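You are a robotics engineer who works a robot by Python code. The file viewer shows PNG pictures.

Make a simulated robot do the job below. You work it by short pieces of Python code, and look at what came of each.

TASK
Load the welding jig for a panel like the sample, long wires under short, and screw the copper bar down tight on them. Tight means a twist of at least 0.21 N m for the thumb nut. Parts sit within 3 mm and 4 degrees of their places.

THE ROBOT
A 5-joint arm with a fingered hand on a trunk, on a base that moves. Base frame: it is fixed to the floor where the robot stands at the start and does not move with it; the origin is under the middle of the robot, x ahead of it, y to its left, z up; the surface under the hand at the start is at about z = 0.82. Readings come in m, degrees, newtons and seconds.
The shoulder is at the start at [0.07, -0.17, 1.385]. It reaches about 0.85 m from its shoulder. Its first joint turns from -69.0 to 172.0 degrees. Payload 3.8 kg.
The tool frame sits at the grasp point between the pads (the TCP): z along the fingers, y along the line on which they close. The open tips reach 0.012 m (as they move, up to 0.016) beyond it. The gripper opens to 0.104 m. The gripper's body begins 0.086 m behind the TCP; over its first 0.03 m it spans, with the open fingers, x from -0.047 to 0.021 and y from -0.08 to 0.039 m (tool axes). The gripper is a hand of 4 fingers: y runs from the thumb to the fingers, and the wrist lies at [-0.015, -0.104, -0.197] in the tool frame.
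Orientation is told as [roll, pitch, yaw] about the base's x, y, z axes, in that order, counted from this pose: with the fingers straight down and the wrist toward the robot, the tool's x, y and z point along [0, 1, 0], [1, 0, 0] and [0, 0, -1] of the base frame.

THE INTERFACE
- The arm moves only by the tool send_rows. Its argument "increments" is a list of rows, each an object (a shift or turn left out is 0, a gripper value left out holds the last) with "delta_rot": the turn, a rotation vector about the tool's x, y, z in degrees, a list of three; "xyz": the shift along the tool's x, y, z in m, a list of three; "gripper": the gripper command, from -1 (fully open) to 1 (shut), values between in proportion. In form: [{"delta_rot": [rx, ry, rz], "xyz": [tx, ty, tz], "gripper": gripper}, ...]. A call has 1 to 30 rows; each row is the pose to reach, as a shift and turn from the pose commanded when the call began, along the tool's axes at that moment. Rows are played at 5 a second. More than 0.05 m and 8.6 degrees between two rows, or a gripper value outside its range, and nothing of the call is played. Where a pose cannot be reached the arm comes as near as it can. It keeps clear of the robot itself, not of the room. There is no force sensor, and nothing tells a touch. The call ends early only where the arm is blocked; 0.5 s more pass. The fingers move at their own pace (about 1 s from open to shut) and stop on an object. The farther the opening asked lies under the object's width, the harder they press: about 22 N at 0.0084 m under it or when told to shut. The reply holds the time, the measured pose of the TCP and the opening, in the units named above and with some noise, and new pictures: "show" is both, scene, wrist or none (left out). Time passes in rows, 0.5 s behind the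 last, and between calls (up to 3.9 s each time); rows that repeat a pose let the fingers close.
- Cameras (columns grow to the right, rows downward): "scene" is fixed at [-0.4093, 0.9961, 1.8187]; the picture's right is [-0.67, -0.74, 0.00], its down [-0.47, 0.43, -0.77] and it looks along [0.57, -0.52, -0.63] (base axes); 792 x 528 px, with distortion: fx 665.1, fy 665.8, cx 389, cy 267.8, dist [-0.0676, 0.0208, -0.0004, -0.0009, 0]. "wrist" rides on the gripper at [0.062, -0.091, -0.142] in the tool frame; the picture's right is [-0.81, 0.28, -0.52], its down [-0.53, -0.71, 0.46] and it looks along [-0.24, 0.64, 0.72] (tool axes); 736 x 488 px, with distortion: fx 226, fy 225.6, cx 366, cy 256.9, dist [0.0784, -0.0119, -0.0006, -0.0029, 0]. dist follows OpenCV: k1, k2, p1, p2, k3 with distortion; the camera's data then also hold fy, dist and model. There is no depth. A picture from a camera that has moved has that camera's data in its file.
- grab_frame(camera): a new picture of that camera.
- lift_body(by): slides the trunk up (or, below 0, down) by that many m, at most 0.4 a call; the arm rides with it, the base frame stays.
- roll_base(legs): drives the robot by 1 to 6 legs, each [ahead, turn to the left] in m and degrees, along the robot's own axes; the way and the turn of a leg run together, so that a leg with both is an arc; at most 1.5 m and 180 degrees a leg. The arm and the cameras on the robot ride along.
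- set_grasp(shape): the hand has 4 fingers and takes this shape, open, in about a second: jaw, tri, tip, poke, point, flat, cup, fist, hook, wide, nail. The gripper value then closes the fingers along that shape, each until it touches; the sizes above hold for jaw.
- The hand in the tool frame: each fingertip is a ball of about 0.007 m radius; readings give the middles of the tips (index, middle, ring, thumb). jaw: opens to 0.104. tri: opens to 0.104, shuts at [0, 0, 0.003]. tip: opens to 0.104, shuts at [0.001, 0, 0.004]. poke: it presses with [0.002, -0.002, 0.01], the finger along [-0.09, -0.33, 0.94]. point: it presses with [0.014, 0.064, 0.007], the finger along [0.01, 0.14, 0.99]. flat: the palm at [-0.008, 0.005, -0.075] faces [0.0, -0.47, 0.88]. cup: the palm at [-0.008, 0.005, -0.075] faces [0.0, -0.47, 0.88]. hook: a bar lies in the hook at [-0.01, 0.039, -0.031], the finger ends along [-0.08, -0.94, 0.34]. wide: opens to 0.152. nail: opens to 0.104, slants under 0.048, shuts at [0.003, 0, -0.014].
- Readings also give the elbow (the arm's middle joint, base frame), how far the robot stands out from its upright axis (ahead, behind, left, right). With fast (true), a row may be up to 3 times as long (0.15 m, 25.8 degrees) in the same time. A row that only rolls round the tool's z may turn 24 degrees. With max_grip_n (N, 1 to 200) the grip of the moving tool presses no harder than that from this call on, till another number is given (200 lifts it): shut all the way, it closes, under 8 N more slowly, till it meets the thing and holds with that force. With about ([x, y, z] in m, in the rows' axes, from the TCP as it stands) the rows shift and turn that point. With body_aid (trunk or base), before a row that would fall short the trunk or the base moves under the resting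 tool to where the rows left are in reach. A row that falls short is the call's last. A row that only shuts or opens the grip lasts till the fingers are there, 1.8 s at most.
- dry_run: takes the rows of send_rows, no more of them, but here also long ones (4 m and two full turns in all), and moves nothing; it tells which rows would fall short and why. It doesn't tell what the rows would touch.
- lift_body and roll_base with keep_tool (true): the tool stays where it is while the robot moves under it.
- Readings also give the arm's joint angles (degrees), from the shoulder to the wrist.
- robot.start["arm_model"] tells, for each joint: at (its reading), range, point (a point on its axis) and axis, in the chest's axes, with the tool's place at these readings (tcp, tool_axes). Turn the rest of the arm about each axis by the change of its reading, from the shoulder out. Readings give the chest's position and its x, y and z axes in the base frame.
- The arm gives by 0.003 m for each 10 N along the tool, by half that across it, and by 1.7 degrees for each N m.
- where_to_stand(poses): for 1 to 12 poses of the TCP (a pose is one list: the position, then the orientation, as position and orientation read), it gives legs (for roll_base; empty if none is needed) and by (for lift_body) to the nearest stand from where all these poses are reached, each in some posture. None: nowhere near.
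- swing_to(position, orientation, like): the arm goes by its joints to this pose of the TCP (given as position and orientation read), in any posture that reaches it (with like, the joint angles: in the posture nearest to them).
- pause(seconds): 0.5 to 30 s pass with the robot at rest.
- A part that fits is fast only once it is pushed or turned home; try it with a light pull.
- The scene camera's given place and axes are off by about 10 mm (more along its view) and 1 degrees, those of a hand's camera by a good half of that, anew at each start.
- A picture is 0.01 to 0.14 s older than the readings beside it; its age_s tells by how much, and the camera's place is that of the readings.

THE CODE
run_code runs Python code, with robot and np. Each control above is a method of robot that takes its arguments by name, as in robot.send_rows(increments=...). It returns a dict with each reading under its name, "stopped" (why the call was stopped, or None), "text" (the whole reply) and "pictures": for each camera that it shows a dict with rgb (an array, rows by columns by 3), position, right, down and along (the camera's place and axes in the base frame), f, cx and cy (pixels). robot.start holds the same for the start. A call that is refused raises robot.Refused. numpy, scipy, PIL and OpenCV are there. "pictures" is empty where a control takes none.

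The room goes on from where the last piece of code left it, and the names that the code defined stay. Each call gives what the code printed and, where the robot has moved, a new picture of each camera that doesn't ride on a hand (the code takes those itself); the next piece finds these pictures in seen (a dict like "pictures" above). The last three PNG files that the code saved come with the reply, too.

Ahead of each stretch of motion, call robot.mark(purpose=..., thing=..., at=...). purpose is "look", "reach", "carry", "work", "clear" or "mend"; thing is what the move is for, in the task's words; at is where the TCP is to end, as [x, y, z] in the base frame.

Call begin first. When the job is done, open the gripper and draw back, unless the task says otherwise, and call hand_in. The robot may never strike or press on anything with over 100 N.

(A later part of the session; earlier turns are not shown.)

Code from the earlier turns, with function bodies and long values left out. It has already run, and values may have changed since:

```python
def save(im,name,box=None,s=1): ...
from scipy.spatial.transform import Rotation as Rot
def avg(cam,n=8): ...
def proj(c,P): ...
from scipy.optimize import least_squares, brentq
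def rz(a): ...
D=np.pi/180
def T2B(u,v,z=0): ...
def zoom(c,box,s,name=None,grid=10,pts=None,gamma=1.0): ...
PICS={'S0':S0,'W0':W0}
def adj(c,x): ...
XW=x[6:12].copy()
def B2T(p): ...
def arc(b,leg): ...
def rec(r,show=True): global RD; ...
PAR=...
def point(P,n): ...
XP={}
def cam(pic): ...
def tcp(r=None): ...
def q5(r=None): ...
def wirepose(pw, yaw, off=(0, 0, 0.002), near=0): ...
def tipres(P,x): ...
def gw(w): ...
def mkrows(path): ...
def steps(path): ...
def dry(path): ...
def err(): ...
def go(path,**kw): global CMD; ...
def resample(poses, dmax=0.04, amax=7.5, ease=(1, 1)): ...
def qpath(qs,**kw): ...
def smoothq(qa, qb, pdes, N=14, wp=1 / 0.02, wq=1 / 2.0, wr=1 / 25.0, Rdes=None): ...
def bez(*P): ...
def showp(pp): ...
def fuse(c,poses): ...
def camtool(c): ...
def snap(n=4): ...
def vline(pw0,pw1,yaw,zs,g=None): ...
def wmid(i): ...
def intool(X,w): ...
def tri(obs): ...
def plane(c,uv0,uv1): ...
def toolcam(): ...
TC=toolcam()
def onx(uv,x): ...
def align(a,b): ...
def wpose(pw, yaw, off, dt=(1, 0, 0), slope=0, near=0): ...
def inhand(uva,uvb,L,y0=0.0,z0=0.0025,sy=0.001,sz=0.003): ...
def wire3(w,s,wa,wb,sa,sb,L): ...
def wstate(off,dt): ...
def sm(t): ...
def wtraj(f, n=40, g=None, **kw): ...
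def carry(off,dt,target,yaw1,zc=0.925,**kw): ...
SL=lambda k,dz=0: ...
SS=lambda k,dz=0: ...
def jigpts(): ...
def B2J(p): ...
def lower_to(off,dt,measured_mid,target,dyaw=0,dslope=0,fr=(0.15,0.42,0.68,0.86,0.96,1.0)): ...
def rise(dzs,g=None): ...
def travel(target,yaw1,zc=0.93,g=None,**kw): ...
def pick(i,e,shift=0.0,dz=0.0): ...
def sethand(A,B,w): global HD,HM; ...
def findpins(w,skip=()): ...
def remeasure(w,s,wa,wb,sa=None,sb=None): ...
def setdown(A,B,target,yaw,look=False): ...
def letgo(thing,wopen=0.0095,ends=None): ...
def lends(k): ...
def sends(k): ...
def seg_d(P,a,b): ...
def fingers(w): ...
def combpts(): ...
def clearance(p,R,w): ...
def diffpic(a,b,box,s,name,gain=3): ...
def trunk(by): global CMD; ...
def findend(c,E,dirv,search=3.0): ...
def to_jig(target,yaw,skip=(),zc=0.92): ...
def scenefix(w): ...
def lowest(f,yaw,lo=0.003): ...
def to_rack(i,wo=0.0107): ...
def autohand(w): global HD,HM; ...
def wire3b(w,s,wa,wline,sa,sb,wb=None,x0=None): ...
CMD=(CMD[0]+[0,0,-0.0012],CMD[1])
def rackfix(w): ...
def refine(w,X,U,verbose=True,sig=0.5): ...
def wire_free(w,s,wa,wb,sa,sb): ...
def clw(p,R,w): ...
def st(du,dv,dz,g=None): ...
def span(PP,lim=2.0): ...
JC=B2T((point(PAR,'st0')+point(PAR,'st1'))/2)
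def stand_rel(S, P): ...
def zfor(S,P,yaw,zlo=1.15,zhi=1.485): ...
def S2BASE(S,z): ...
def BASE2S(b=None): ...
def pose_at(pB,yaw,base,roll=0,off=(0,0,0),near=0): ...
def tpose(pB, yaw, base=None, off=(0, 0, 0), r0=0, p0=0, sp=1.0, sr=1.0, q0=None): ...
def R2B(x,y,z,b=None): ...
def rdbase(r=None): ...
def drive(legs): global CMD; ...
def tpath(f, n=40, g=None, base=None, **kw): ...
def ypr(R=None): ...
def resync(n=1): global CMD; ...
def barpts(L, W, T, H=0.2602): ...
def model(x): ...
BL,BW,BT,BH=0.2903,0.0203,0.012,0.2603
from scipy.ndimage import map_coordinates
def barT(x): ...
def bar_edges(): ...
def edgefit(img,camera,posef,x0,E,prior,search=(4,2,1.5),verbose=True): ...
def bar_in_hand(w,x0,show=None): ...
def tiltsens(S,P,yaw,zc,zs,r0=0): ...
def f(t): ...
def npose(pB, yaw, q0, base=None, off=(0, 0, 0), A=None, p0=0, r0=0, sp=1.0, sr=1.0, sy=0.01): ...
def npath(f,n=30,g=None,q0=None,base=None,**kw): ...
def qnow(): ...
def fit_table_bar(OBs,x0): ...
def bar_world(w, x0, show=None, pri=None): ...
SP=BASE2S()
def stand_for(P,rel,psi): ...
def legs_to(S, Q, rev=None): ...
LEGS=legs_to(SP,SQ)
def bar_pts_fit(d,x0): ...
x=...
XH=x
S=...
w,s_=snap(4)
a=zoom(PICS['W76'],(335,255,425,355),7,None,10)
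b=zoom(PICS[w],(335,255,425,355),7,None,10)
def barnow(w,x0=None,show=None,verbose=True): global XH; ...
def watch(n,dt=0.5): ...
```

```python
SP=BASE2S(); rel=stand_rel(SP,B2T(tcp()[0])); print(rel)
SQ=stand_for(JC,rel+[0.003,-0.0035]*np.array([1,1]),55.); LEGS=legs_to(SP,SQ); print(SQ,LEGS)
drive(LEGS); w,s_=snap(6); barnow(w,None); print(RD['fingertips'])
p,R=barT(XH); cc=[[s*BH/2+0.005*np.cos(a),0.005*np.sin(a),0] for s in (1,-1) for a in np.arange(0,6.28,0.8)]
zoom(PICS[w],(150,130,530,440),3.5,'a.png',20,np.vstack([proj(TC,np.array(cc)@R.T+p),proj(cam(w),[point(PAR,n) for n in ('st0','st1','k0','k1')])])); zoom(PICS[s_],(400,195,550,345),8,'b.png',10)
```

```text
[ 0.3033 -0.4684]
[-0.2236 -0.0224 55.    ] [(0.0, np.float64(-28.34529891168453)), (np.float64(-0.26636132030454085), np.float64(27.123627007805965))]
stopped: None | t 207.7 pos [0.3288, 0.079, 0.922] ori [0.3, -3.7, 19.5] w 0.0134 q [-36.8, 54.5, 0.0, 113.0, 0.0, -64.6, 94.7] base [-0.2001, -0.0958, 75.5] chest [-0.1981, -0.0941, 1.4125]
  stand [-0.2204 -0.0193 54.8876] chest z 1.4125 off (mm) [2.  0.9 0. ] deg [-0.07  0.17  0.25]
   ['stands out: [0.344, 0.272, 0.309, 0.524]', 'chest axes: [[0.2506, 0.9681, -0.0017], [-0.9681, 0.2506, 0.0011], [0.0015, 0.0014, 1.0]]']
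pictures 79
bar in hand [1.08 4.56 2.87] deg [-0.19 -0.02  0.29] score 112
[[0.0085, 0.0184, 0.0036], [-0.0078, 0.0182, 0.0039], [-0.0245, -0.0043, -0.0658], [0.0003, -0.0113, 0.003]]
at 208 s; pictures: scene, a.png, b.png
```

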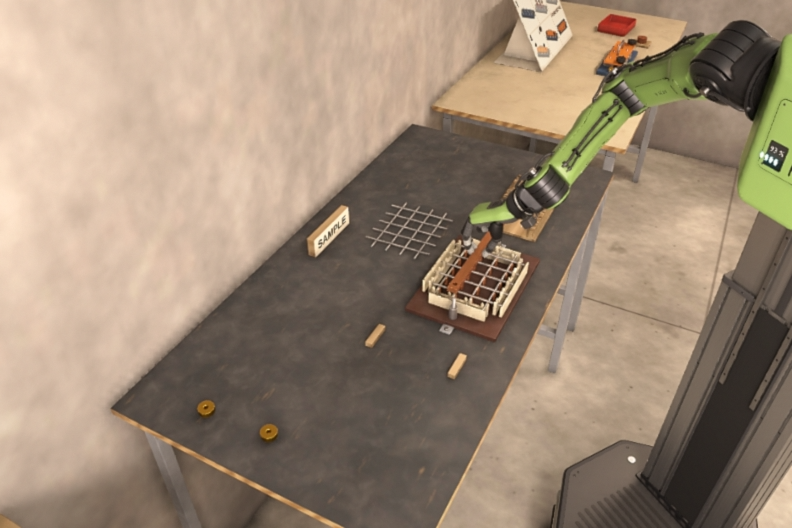

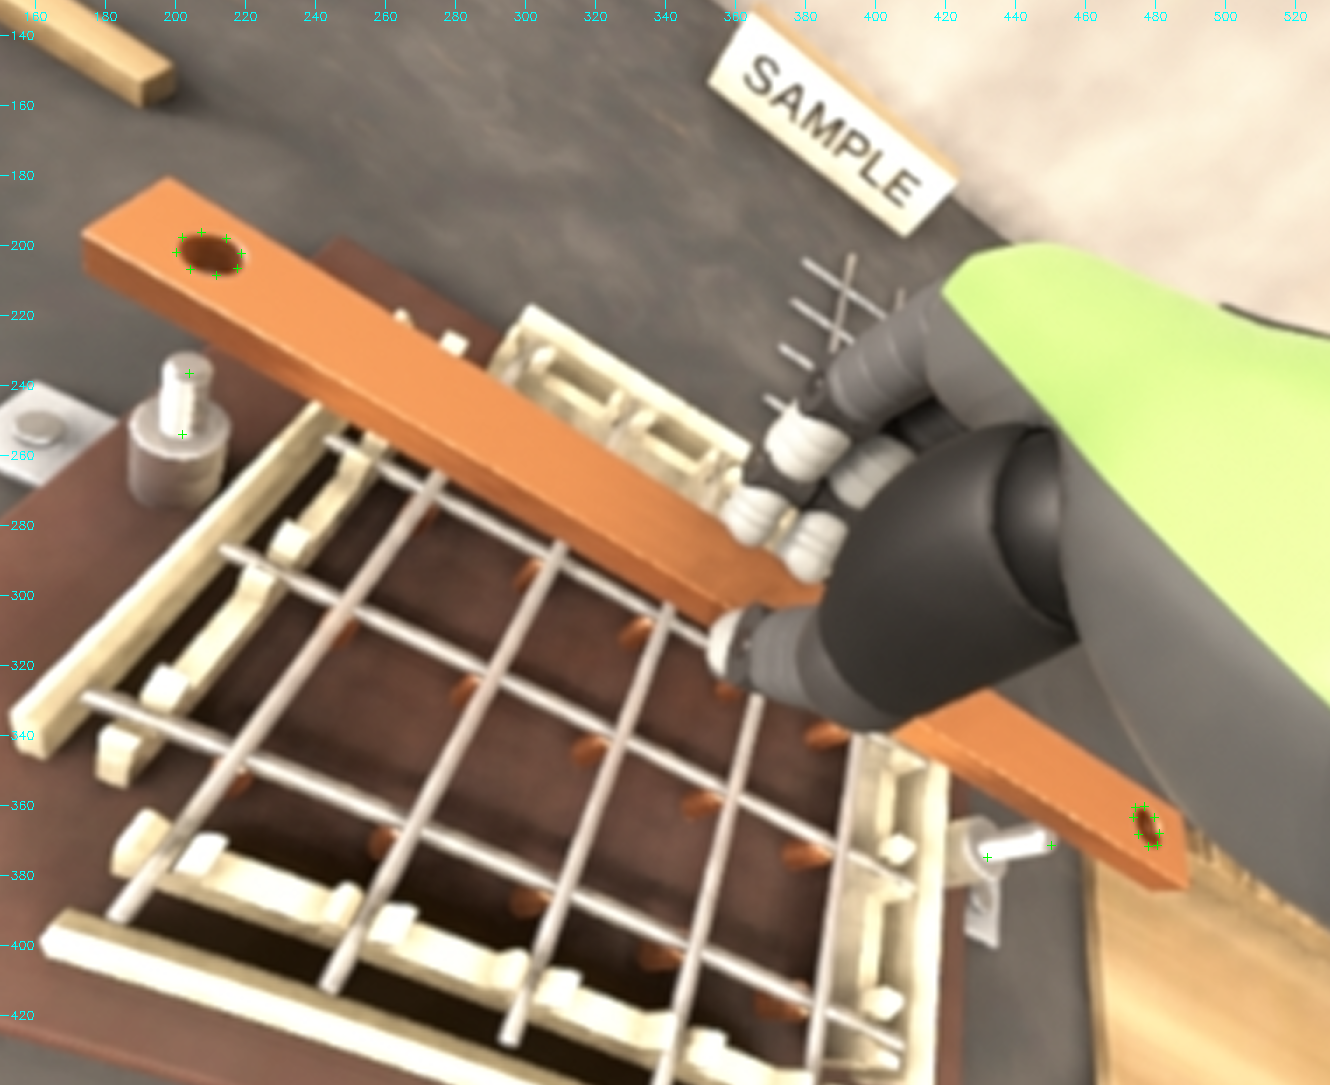

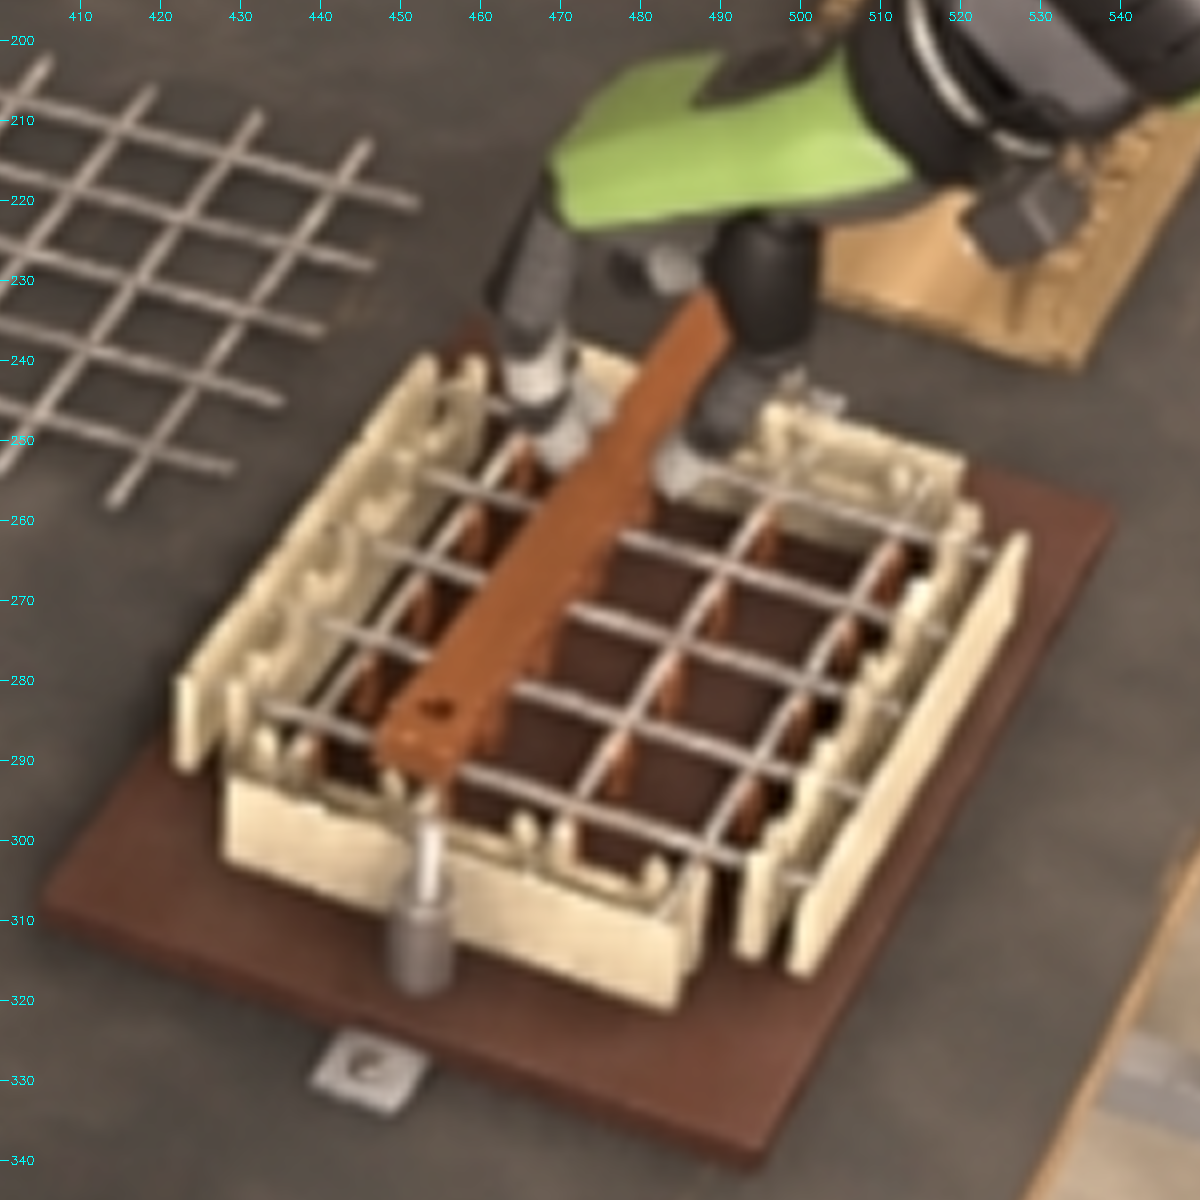

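```python
a=zoom(PICS[w],(165,175,235,280),9,None,5); b=zoom(PICS[w],(415,335,495,440),9,None,5); save(np.hstack([a,b]),'a.png')
zoom(PICS[s_],(440,275,468,322),22,'b.png',2,proj(cam(s_),[point(PAR,'st1'),point(PAR,'k1')]))
print(proj(cam(w),[point(PAR,n) for n in ('st0','st1','k0','k1')]),proj(cam(s_),[point(PAR,n) for n in ('st0','st1','k0','k1')]))
```

```text
[[450.3919 371.4602]
 [204.0513 236.5283]
 [432.0654 374.8269]
 [202.1233 253.9601]] [[497.8628 232.2662]
 [453.663  298.0465]
 [496.7964 241.1559]
 [452.9671 307.2836]]
at 208 s; pictures: a.png, b.png
```

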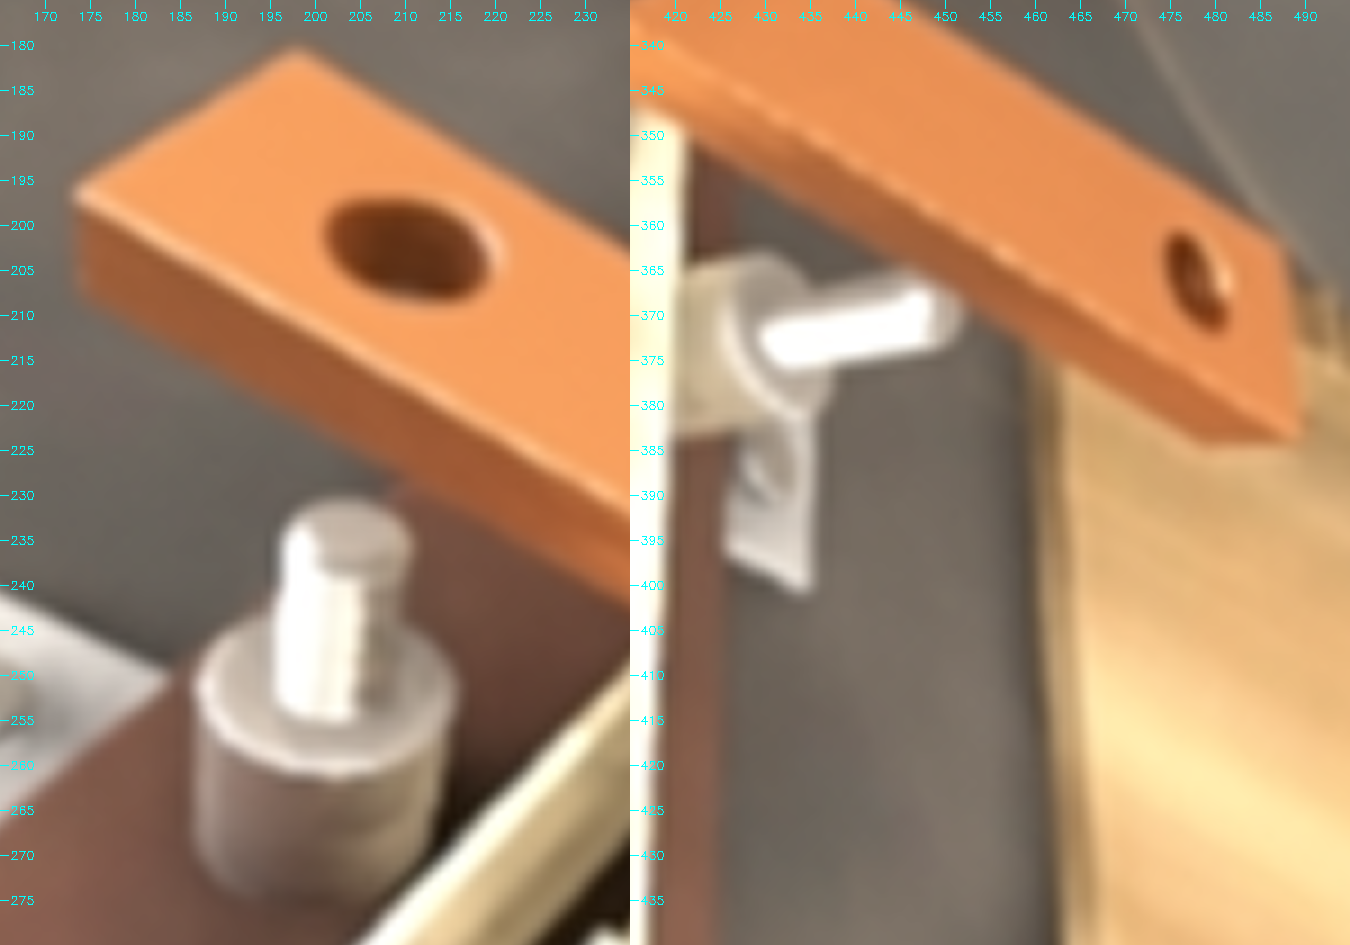

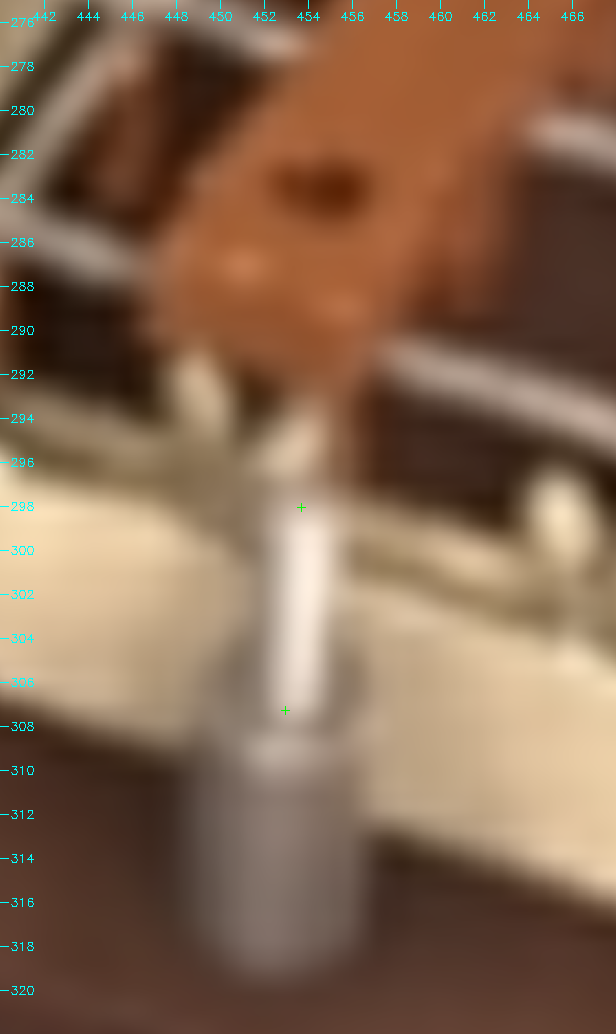

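```python
def bar_jig(w,s,st,hs=None,sigp=0.0015):
    # joint fit: hand pose from stud points, bar shift along the view from the scene camera's sight of the near hole
    X=np.array([point(PAR,n) for n in st]); U=np.array(list(st.values())); hp,hR=barT(XH); ray=hp-TC['position']; ray/=np.linalg.norm(ray)
    def bar(x):
        p,R=camtool(adj(PICS[w],x[:6])); return p+R@(hp+x[6]*ray),R@hR
    def f(x):
        r=[((proj(adj(adj(PICS[w],x[:6]),XW),X)-U)/0.35).ravel(),x[:3]/sigp,x[3:6]/(0.25*D),[x[6]/0.0008]]
        if hs is not None:
            p,R=bar(x); r.append((proj(cam(s),p+R@[BH/2,0,0])[0]-hs)/0.25)
        return np.concatenate(r)
    o=least_squares(f,np.zeros(7),x_scale=0.001); x=o.x; XP[w]=x[:6].copy(); p,R=bar(x); pt,Rt_=camtool(adj(PICS[w],x[:6]))
    print('res',o.fun.round(1)); print('hand - cmd',(B2T(pt-CMD[0])*1000).round(1),(np.array(ypr(Rt_))-ypr()).round(2))
    for sgn,n in ((1,'st1'),(-1,'st0')): print(n,'hole bottom - stud top (u,v,z mm)',(B2T(p+R@[sgn*BH/2,0,-BT]-point(PAR,n))*1000).round(1))
    print('bar roll',np.degrees(np.arcsin(R[2,1])).round(1)); return p,R
pbar,Rbar=bar_jig(w,s_,dict(st1=(203.6,234.6),k1=(201.4,251.7),st0=(450.0,369.3),k0=(431.8,372.3)),np.array([454.4,283.4]))
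```

```text
res [-1.  -0.4  1.2  0.9 -1.  -1.  -0.7  0.7  2.4  1.9 -0.7  0.6 -2.1  1.2 -2.  -1.5  2.9]
hand - cmd [ 1.  -2.3  0.3] [0.36 0.22 0.47]
st1 hole bottom - stud top (u,v,z mm) [ 2.5 -0.3 25.5]
st0 hole bottom - stud top (u,v,z mm) [-1.6 -0.3 21.9]
bar roll -3.8
at 208 s; pictures: none, as the robot has not moved
```

```python
def barmove(pbar,Rbar,z1,z0,fr=(0.2,0.55,0.85,1.0),du=(0,0),keepyaw=False,hfac=2.0):
    # path that takes the measured bar so that the hole bottoms are z1,z0 above the stud tops
    hp,hR=barT(XH); off=hp+hR@[0,0,-BT]; A=Rot.from_rotvec(XH[3:]).as_matrix()
    a1,a0=[pbar+Rbar@[sg*BH/2,0,-BT] for sg in (1,-1)]; b1=point(PAR,'st1')+T2B(du[0],0,z1); b0=point(PAR,'st0')+T2B(du[1],0,z0)
    da,db=B2T(a1-a0),B2T(b1-b0); dyaw=0 if keepyaw else np.degrees(np.arctan2(db[1],db[0])-np.arctan2(da[1],da[0])); dsl=np.degrees(np.arcsin(db[2]/np.linalg.norm(db))-np.arcsin(da[2]/np.linalg.norm(da)))
    d=(b1+b0-a1-a0)/2; print('shift',(B2T(d)*1000).round(1),'dyaw',round(dyaw,2),'dslope',round(dsl,2))
    y0,p0,r0=ypr(CMD[1]@A); pa=CMD[0]+CMD[1]@off; q=qnow(); path=[]
    for t in fr:
        h=min(1,hfac*t); s=npose(pa+d*[h,h,t],y0+dyaw*h,q,off=off,A=A,p0=p0,r0=r0+dsl*h,sr=0.02); path.append((s[0],s[1],None))
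    print('end pitch',s[2].round(2)); return path
robot.mark(purpose='carry',thing='copper bar',at=T2B(JC[0],JC[1],0.874).tolist())
go(barmove(pbar,Rbar,0.005,0.010)); w,s_=snap(6); barnow(w)
def showbar(w,s):
    p,R=barT(XH); cc=[[sg*BH/2+0.005*np.cos(a),0.005*np.sin(a),0] for sg in (1,-1) for a in np.arange(0,6.28,0.8)]
    pts=np.vstack([proj(TC,np.array(cc)@R.T+p),proj(cam(w),[point(PAR,n) for n in ('st0','st1','k0','k1')])])
    a=zoom(PICS[w],(160,170,240,275),9,None,5,pts); b=zoom(PICS[w],(425,325,505,430),9,None,5,pts); save(np.hstack([a,b]),'a.png')
    zoom(PICS[s],(440,280,468,322),22,'b.png',2,proj(cam(s),[point(PAR,'st1'),point(PAR,'k1')])); zoom(PICS[w],(150,130,530,460),3.3,'c.png',20)
    print(pts[-4:].round(1).tolist())
showbar(w,s_)
```

```text
shift [ -0.5   0.3 -16.2] dyaw 0.89 dslope -1.88
end pitch [-3.07 -1.57 -0.74]
stopped: None | t 209.6 pos [0.3281, 0.0787, 0.9092] ori [-1.5, -2.8, 20.4] w 0.0135 q [-34.0, 50.8, 0.0, 110.3, 0.0, -64.3, 88.8] base [-0.2001, -0.0958, 75.5] chest [-0.198, -0.0971, 1.4125]
  off (mm) [1.7 0.  3.3] deg [0.03 0.08 0.27] tips [[0.0085, 0.0184, 0.0036], [-0.0078, 0.0182, 0.0039], [-0.0245, -0.0043, -0.0658], [0.0003, -0.0113, 0.003]]
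   ["joints allow a turn about the tool's z of: [10.0, -10.0]"]
pictures 80
bar in hand [0.56 4.42 2.61] deg [-0.5   0.56  0.31] score 113
[[456.4, 370.0], [206.9, 219.5], [436.6, 372.8], [204.0, 238.7]]
at 210 s; pictures: scene, a.png, b.png, c.png
```

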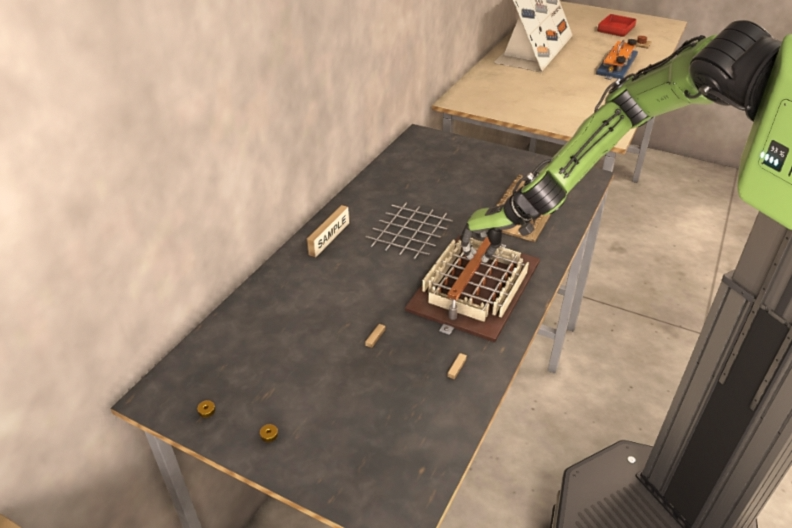

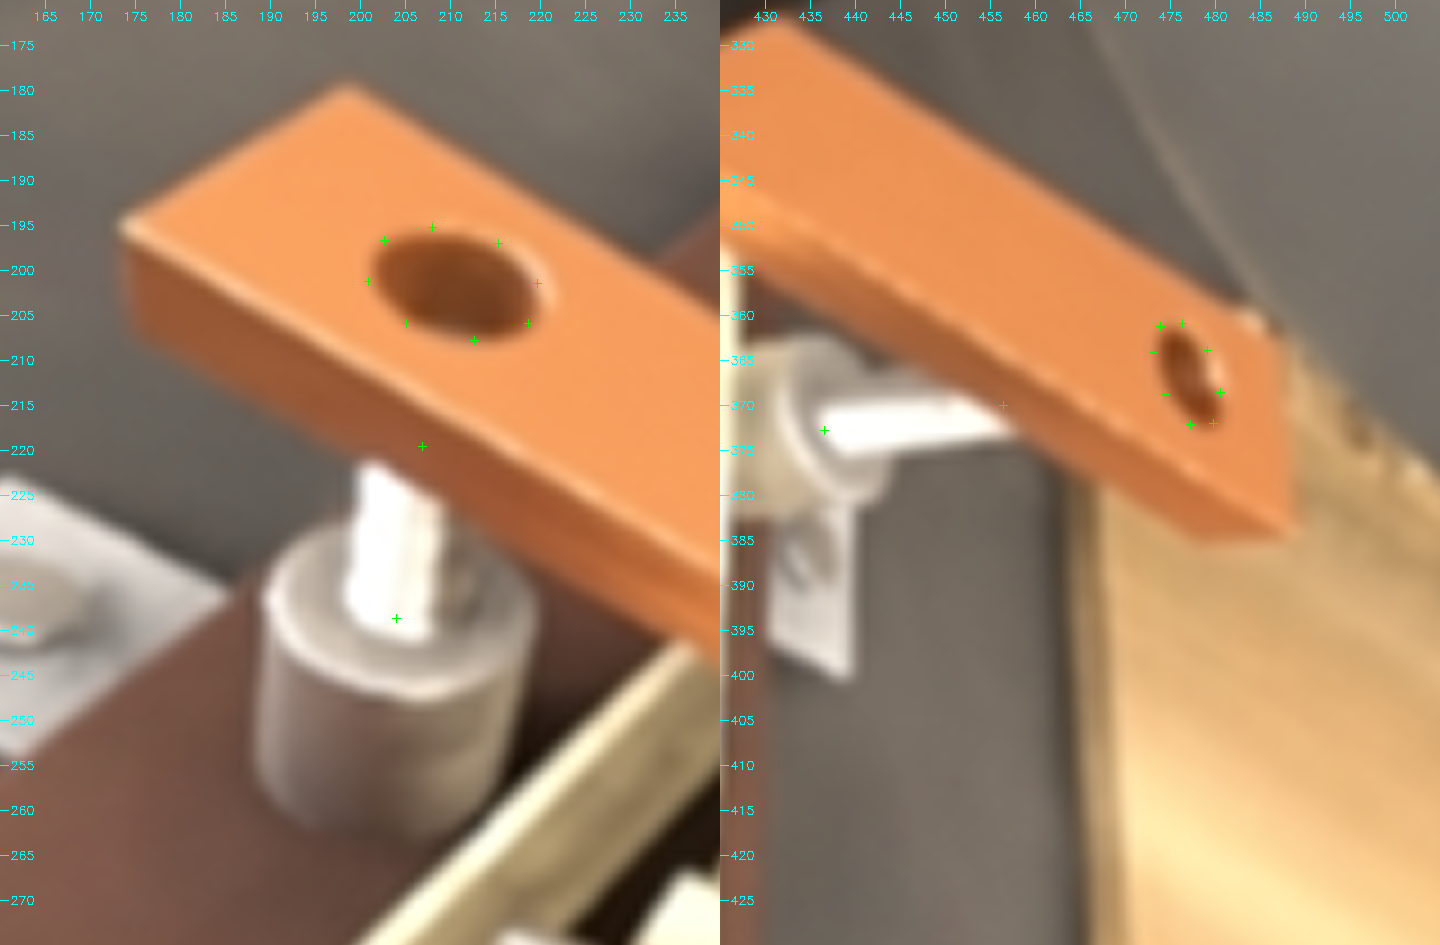

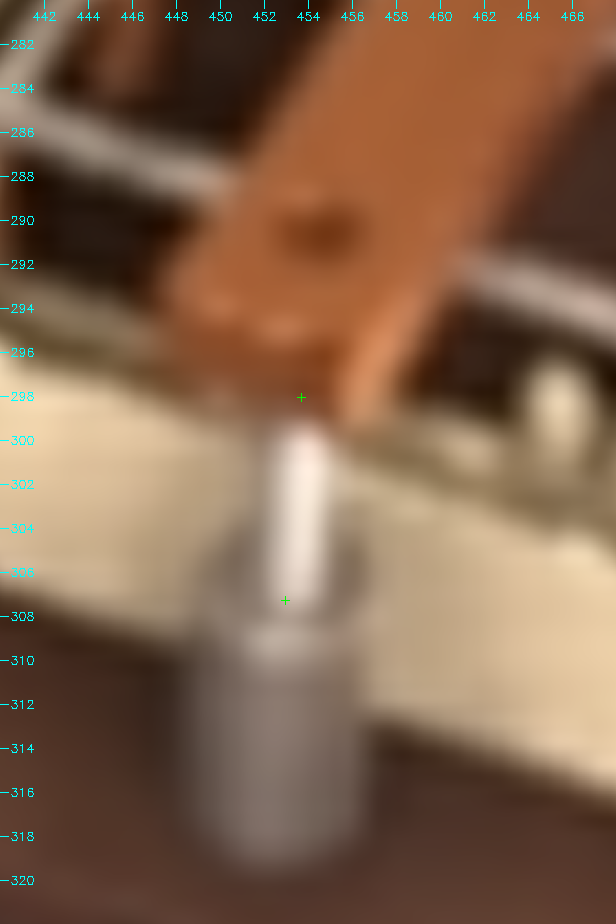

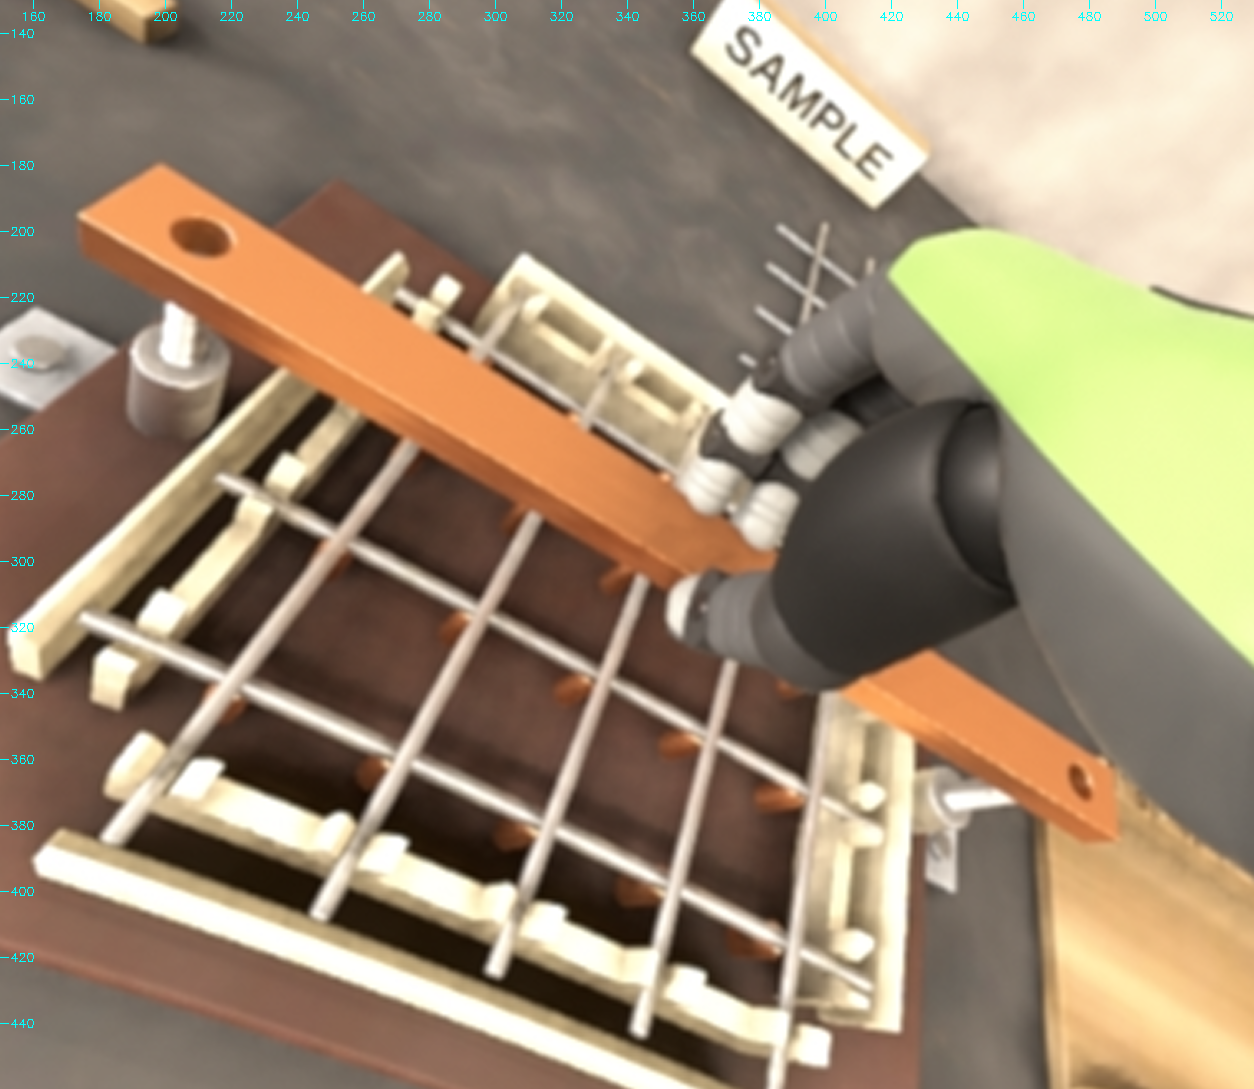

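```python
pbar,Rbar=bar_jig(w,s_,dict(k1=(204.6,237.0),k0=(437.4,371.6)),np.array([454.3,290.4]),sigp=0.001)
# mostly straight down; take half of the fitted side error
a1,a0=[B2T(pbar+Rbar@[sg*BH/2,0,-BT]-point(PAR,n)) for sg,n in ((1,'st1'),(-1,'st0'))]
path=barmove(pbar,Rbar,-0.008,-0.005,fr=(0.1,0.25,0.4,0.55,0.7,0.85,0.95,1.0),du=(a1[0]*0.4,a0[0]*0.4),hfac=4)
for a in path: print(B2T(a[0]).round(4),np.round(ypr(a[1]),2))
print(B2T(CMD[0]),ypr())
```

```text
res [-0.2  0.7 -0.8 -0.3  1.   1.3 -0.1 -0.2 -1.2  0.4 -0.8 -0.2  2. ]
hand - cmd [ 0.9 -2.1  2.5] [0.32 0.13 0.28]
st1 hole bottom - stud top (u,v,z mm) [ 0.7 -0.5  7.6]
st0 hole bottom - stud top (u,v,z mm) [ 0.1 -0.5 10.8]
bar roll -3.2
shift [ -0.2   0.5 -15.7] dyaw 0.08 dslope 0.04
end pitch [-2.38 -0.95 -0.67]
[ 0.3331 -0.041   0.9044] [-0.43 -2.76 -1.54]
[ 0.333  -0.0407  0.902 ] [-0.38 -2.6  -1.52]
[ 0.3331 -0.0407  0.8997] [-0.38 -2.46 -1.52]
[ 0.3331 -0.0407  0.8973] [-0.38 -2.31 -1.52]
[ 0.3331 -0.0407  0.895 ] [-0.38 -2.16 -1.52]
[ 0.3332 -0.0407  0.8926] [-0.38 -2.02 -1.52]
[ 0.3332 -0.0407  0.8911] [-0.38 -1.92 -1.52]
[ 0.3332 -0.0407  0.8903] [-0.38 -1.88 -1.51]
[ 0.3332 -0.0412  0.9059] (np.float64(-0.462395868127801), np.float64(-2.8686236625681896), np.float64(-1.5596039895025025))
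at 210 s; pictures: none, as the robot has not moved
```

```python
go(path); w,s_=snap(6); barnow(w); showbar(w,s_)
```

```text
stopped: None | t 211.3 pos [0.327, 0.0789, 0.8925] ori [-1.5, -1.9, 20.5] w 0.0136 q [-32.2, 48.0, 0.0, 107.1, 0.0, -62.3, 85.8] base [-0.2001, -0.0958, 75.5] chest [-0.198, -0.097, 1.4124]
  off (mm) [ 0.8 -0.2  2.2] deg [ 0.02 -0.02  0.28] tips [[0.0083, 0.018, 0.0043], [-0.0078, 0.0182, 0.0039], [-0.0245, -0.0043, -0.0658], [0.0003, -0.0113, 0.003]]
   ["joints allow a turn about the tool's z of: [0.0, 0.0]"]
pictures 81
bar in hand [0.31 4.42 2.67] deg [-0.59  0.26  0.58] score 108
[[471.3, 367.7], [211.4, 205.1], [449.4, 370.3], [208.5, 226.5]]
at 211 s; pictures: scene, a.png, b.png, c.png
```

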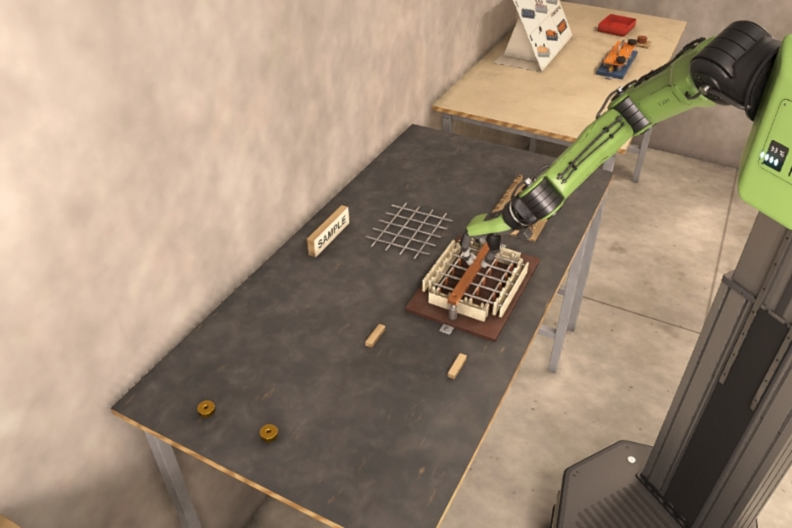

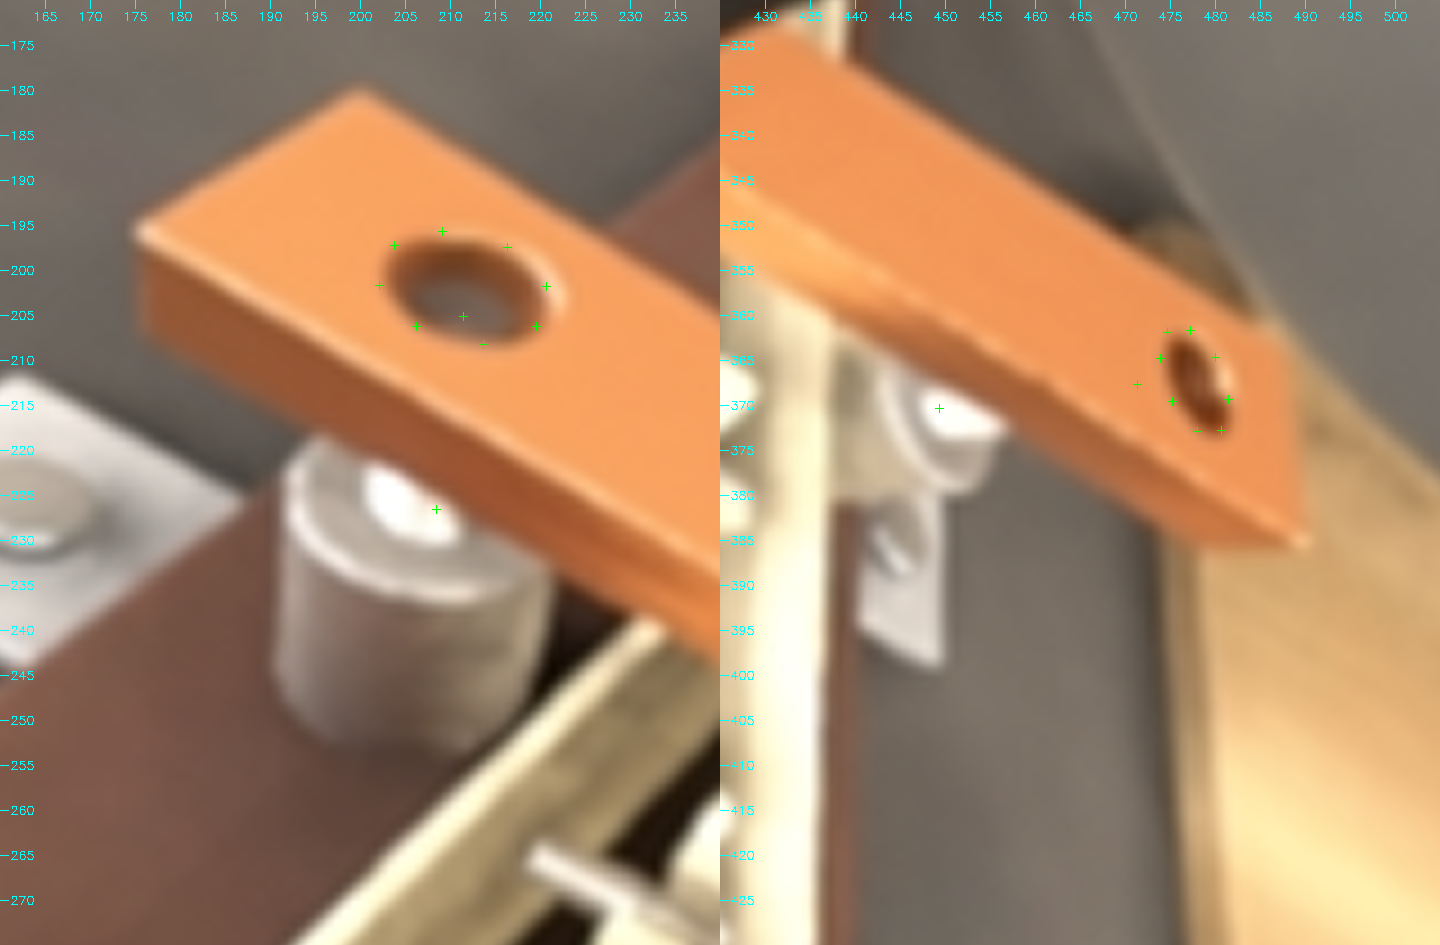

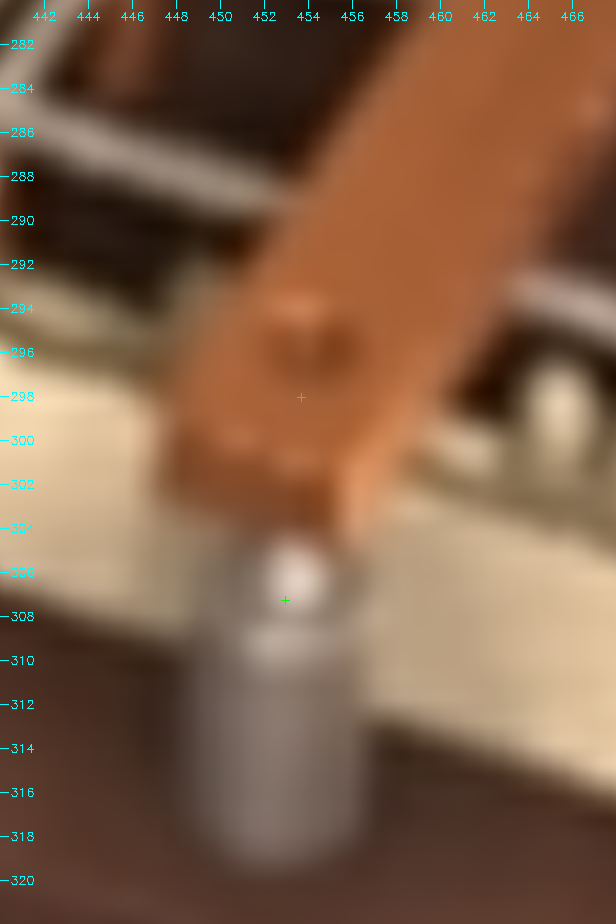

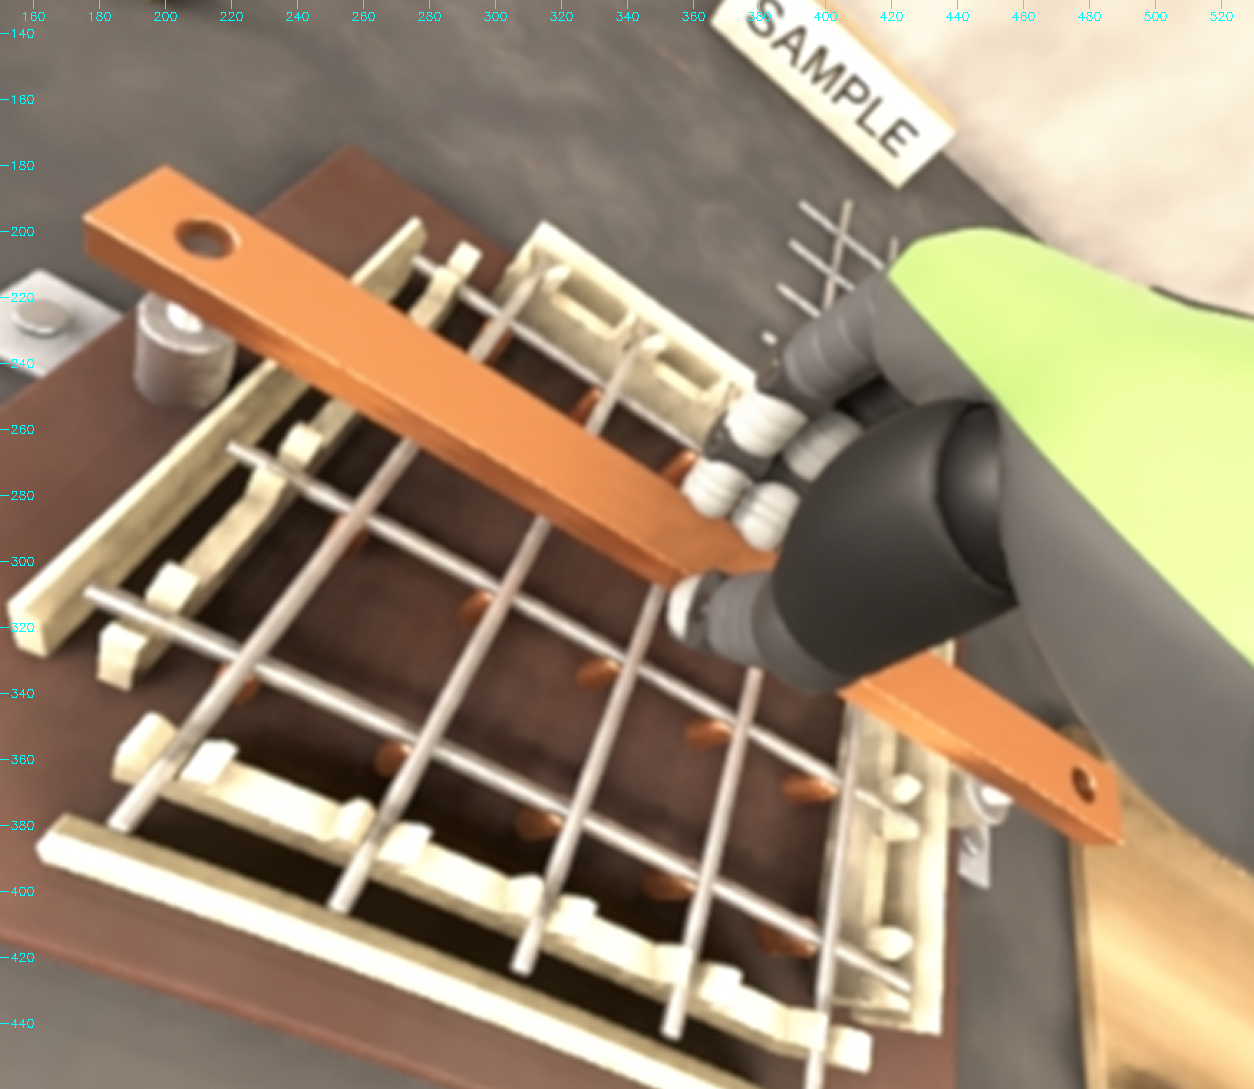

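```python
pbar,Rbar=bar_jig(w,s_,dict(k1=(208.1,225.0),k0=(449.6,369.3)),np.array([454.0,295.7]),sigp=0.001)
a1,a0=[B2T(pbar+Rbar@[sg*BH/2,0,-BT]-point(PAR,n)) for sg,n in ((1,'st1'),(-1,'st0'))]
zz=0.8586+0.0012-0.8853
path=barmove(pbar,Rbar,zz,zz,fr=(0.1,0.3,0.52,0.72,0.87,0.96,1.0),du=(a1[0]*0.5,a0[0]*0.5),hfac=1.3)
go(path); w,s_=snap(6); barnow(w); showbar(w,s_)
```

```text
res [-0.6  1.3 -1.1 -0.4  2.3  1.5 -0.3  0.3 -1.6  0.6 -1.2  0.1  4.2]
hand - cmd [ 0.3 -2.4  2.3] [0.39 0.   0.4 ]
st1 hole bottom - stud top (u,v,z mm) [ 0.  -0.4 -8.4]
st0 hole bottom - stud top (u,v,z mm) [-1.1 -0.4 -4.6]
bar roll -2.5
shift [  0.3   0.4 -19. ] dyaw 0.13 dslope 0.83
end pitch [-1.45 -0.4  -0.81]
stopped: None | t 212.9 pos [0.3276, 0.0789, 0.8741] ori [-0.9, -0.7, 20.4] w 0.0136 q [-30.4, 45.2, 0.0, 103.1, 0.0, -59.2, 83.1] base [-0.2001, -0.0958, 75.5] chest [-0.1981, -0.0971, 1.4124]
  off (mm) [ 0.9 -0.6  2.8] deg [-0.27  0.07  0.04] tips [[0.0083, 0.018, 0.0043], [-0.0078, 0.0182, 0.0039], [-0.0245, -0.0043, -0.0658], [0.0003, -0.0113, 0.003]]
   ["joints allow a turn about the tool's z of: [0.0, 0.0]"]
pictures 82
bar in hand [0.32 4.37 2.66] deg [-0.95  0.07  0.71] score 99
[[490.1, 366.0], [212.9, 189.6], [465.3, 368.5], [210.7, 214.2]]
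at 213 s; pictures: scene, a.png, b.png, c.png
```

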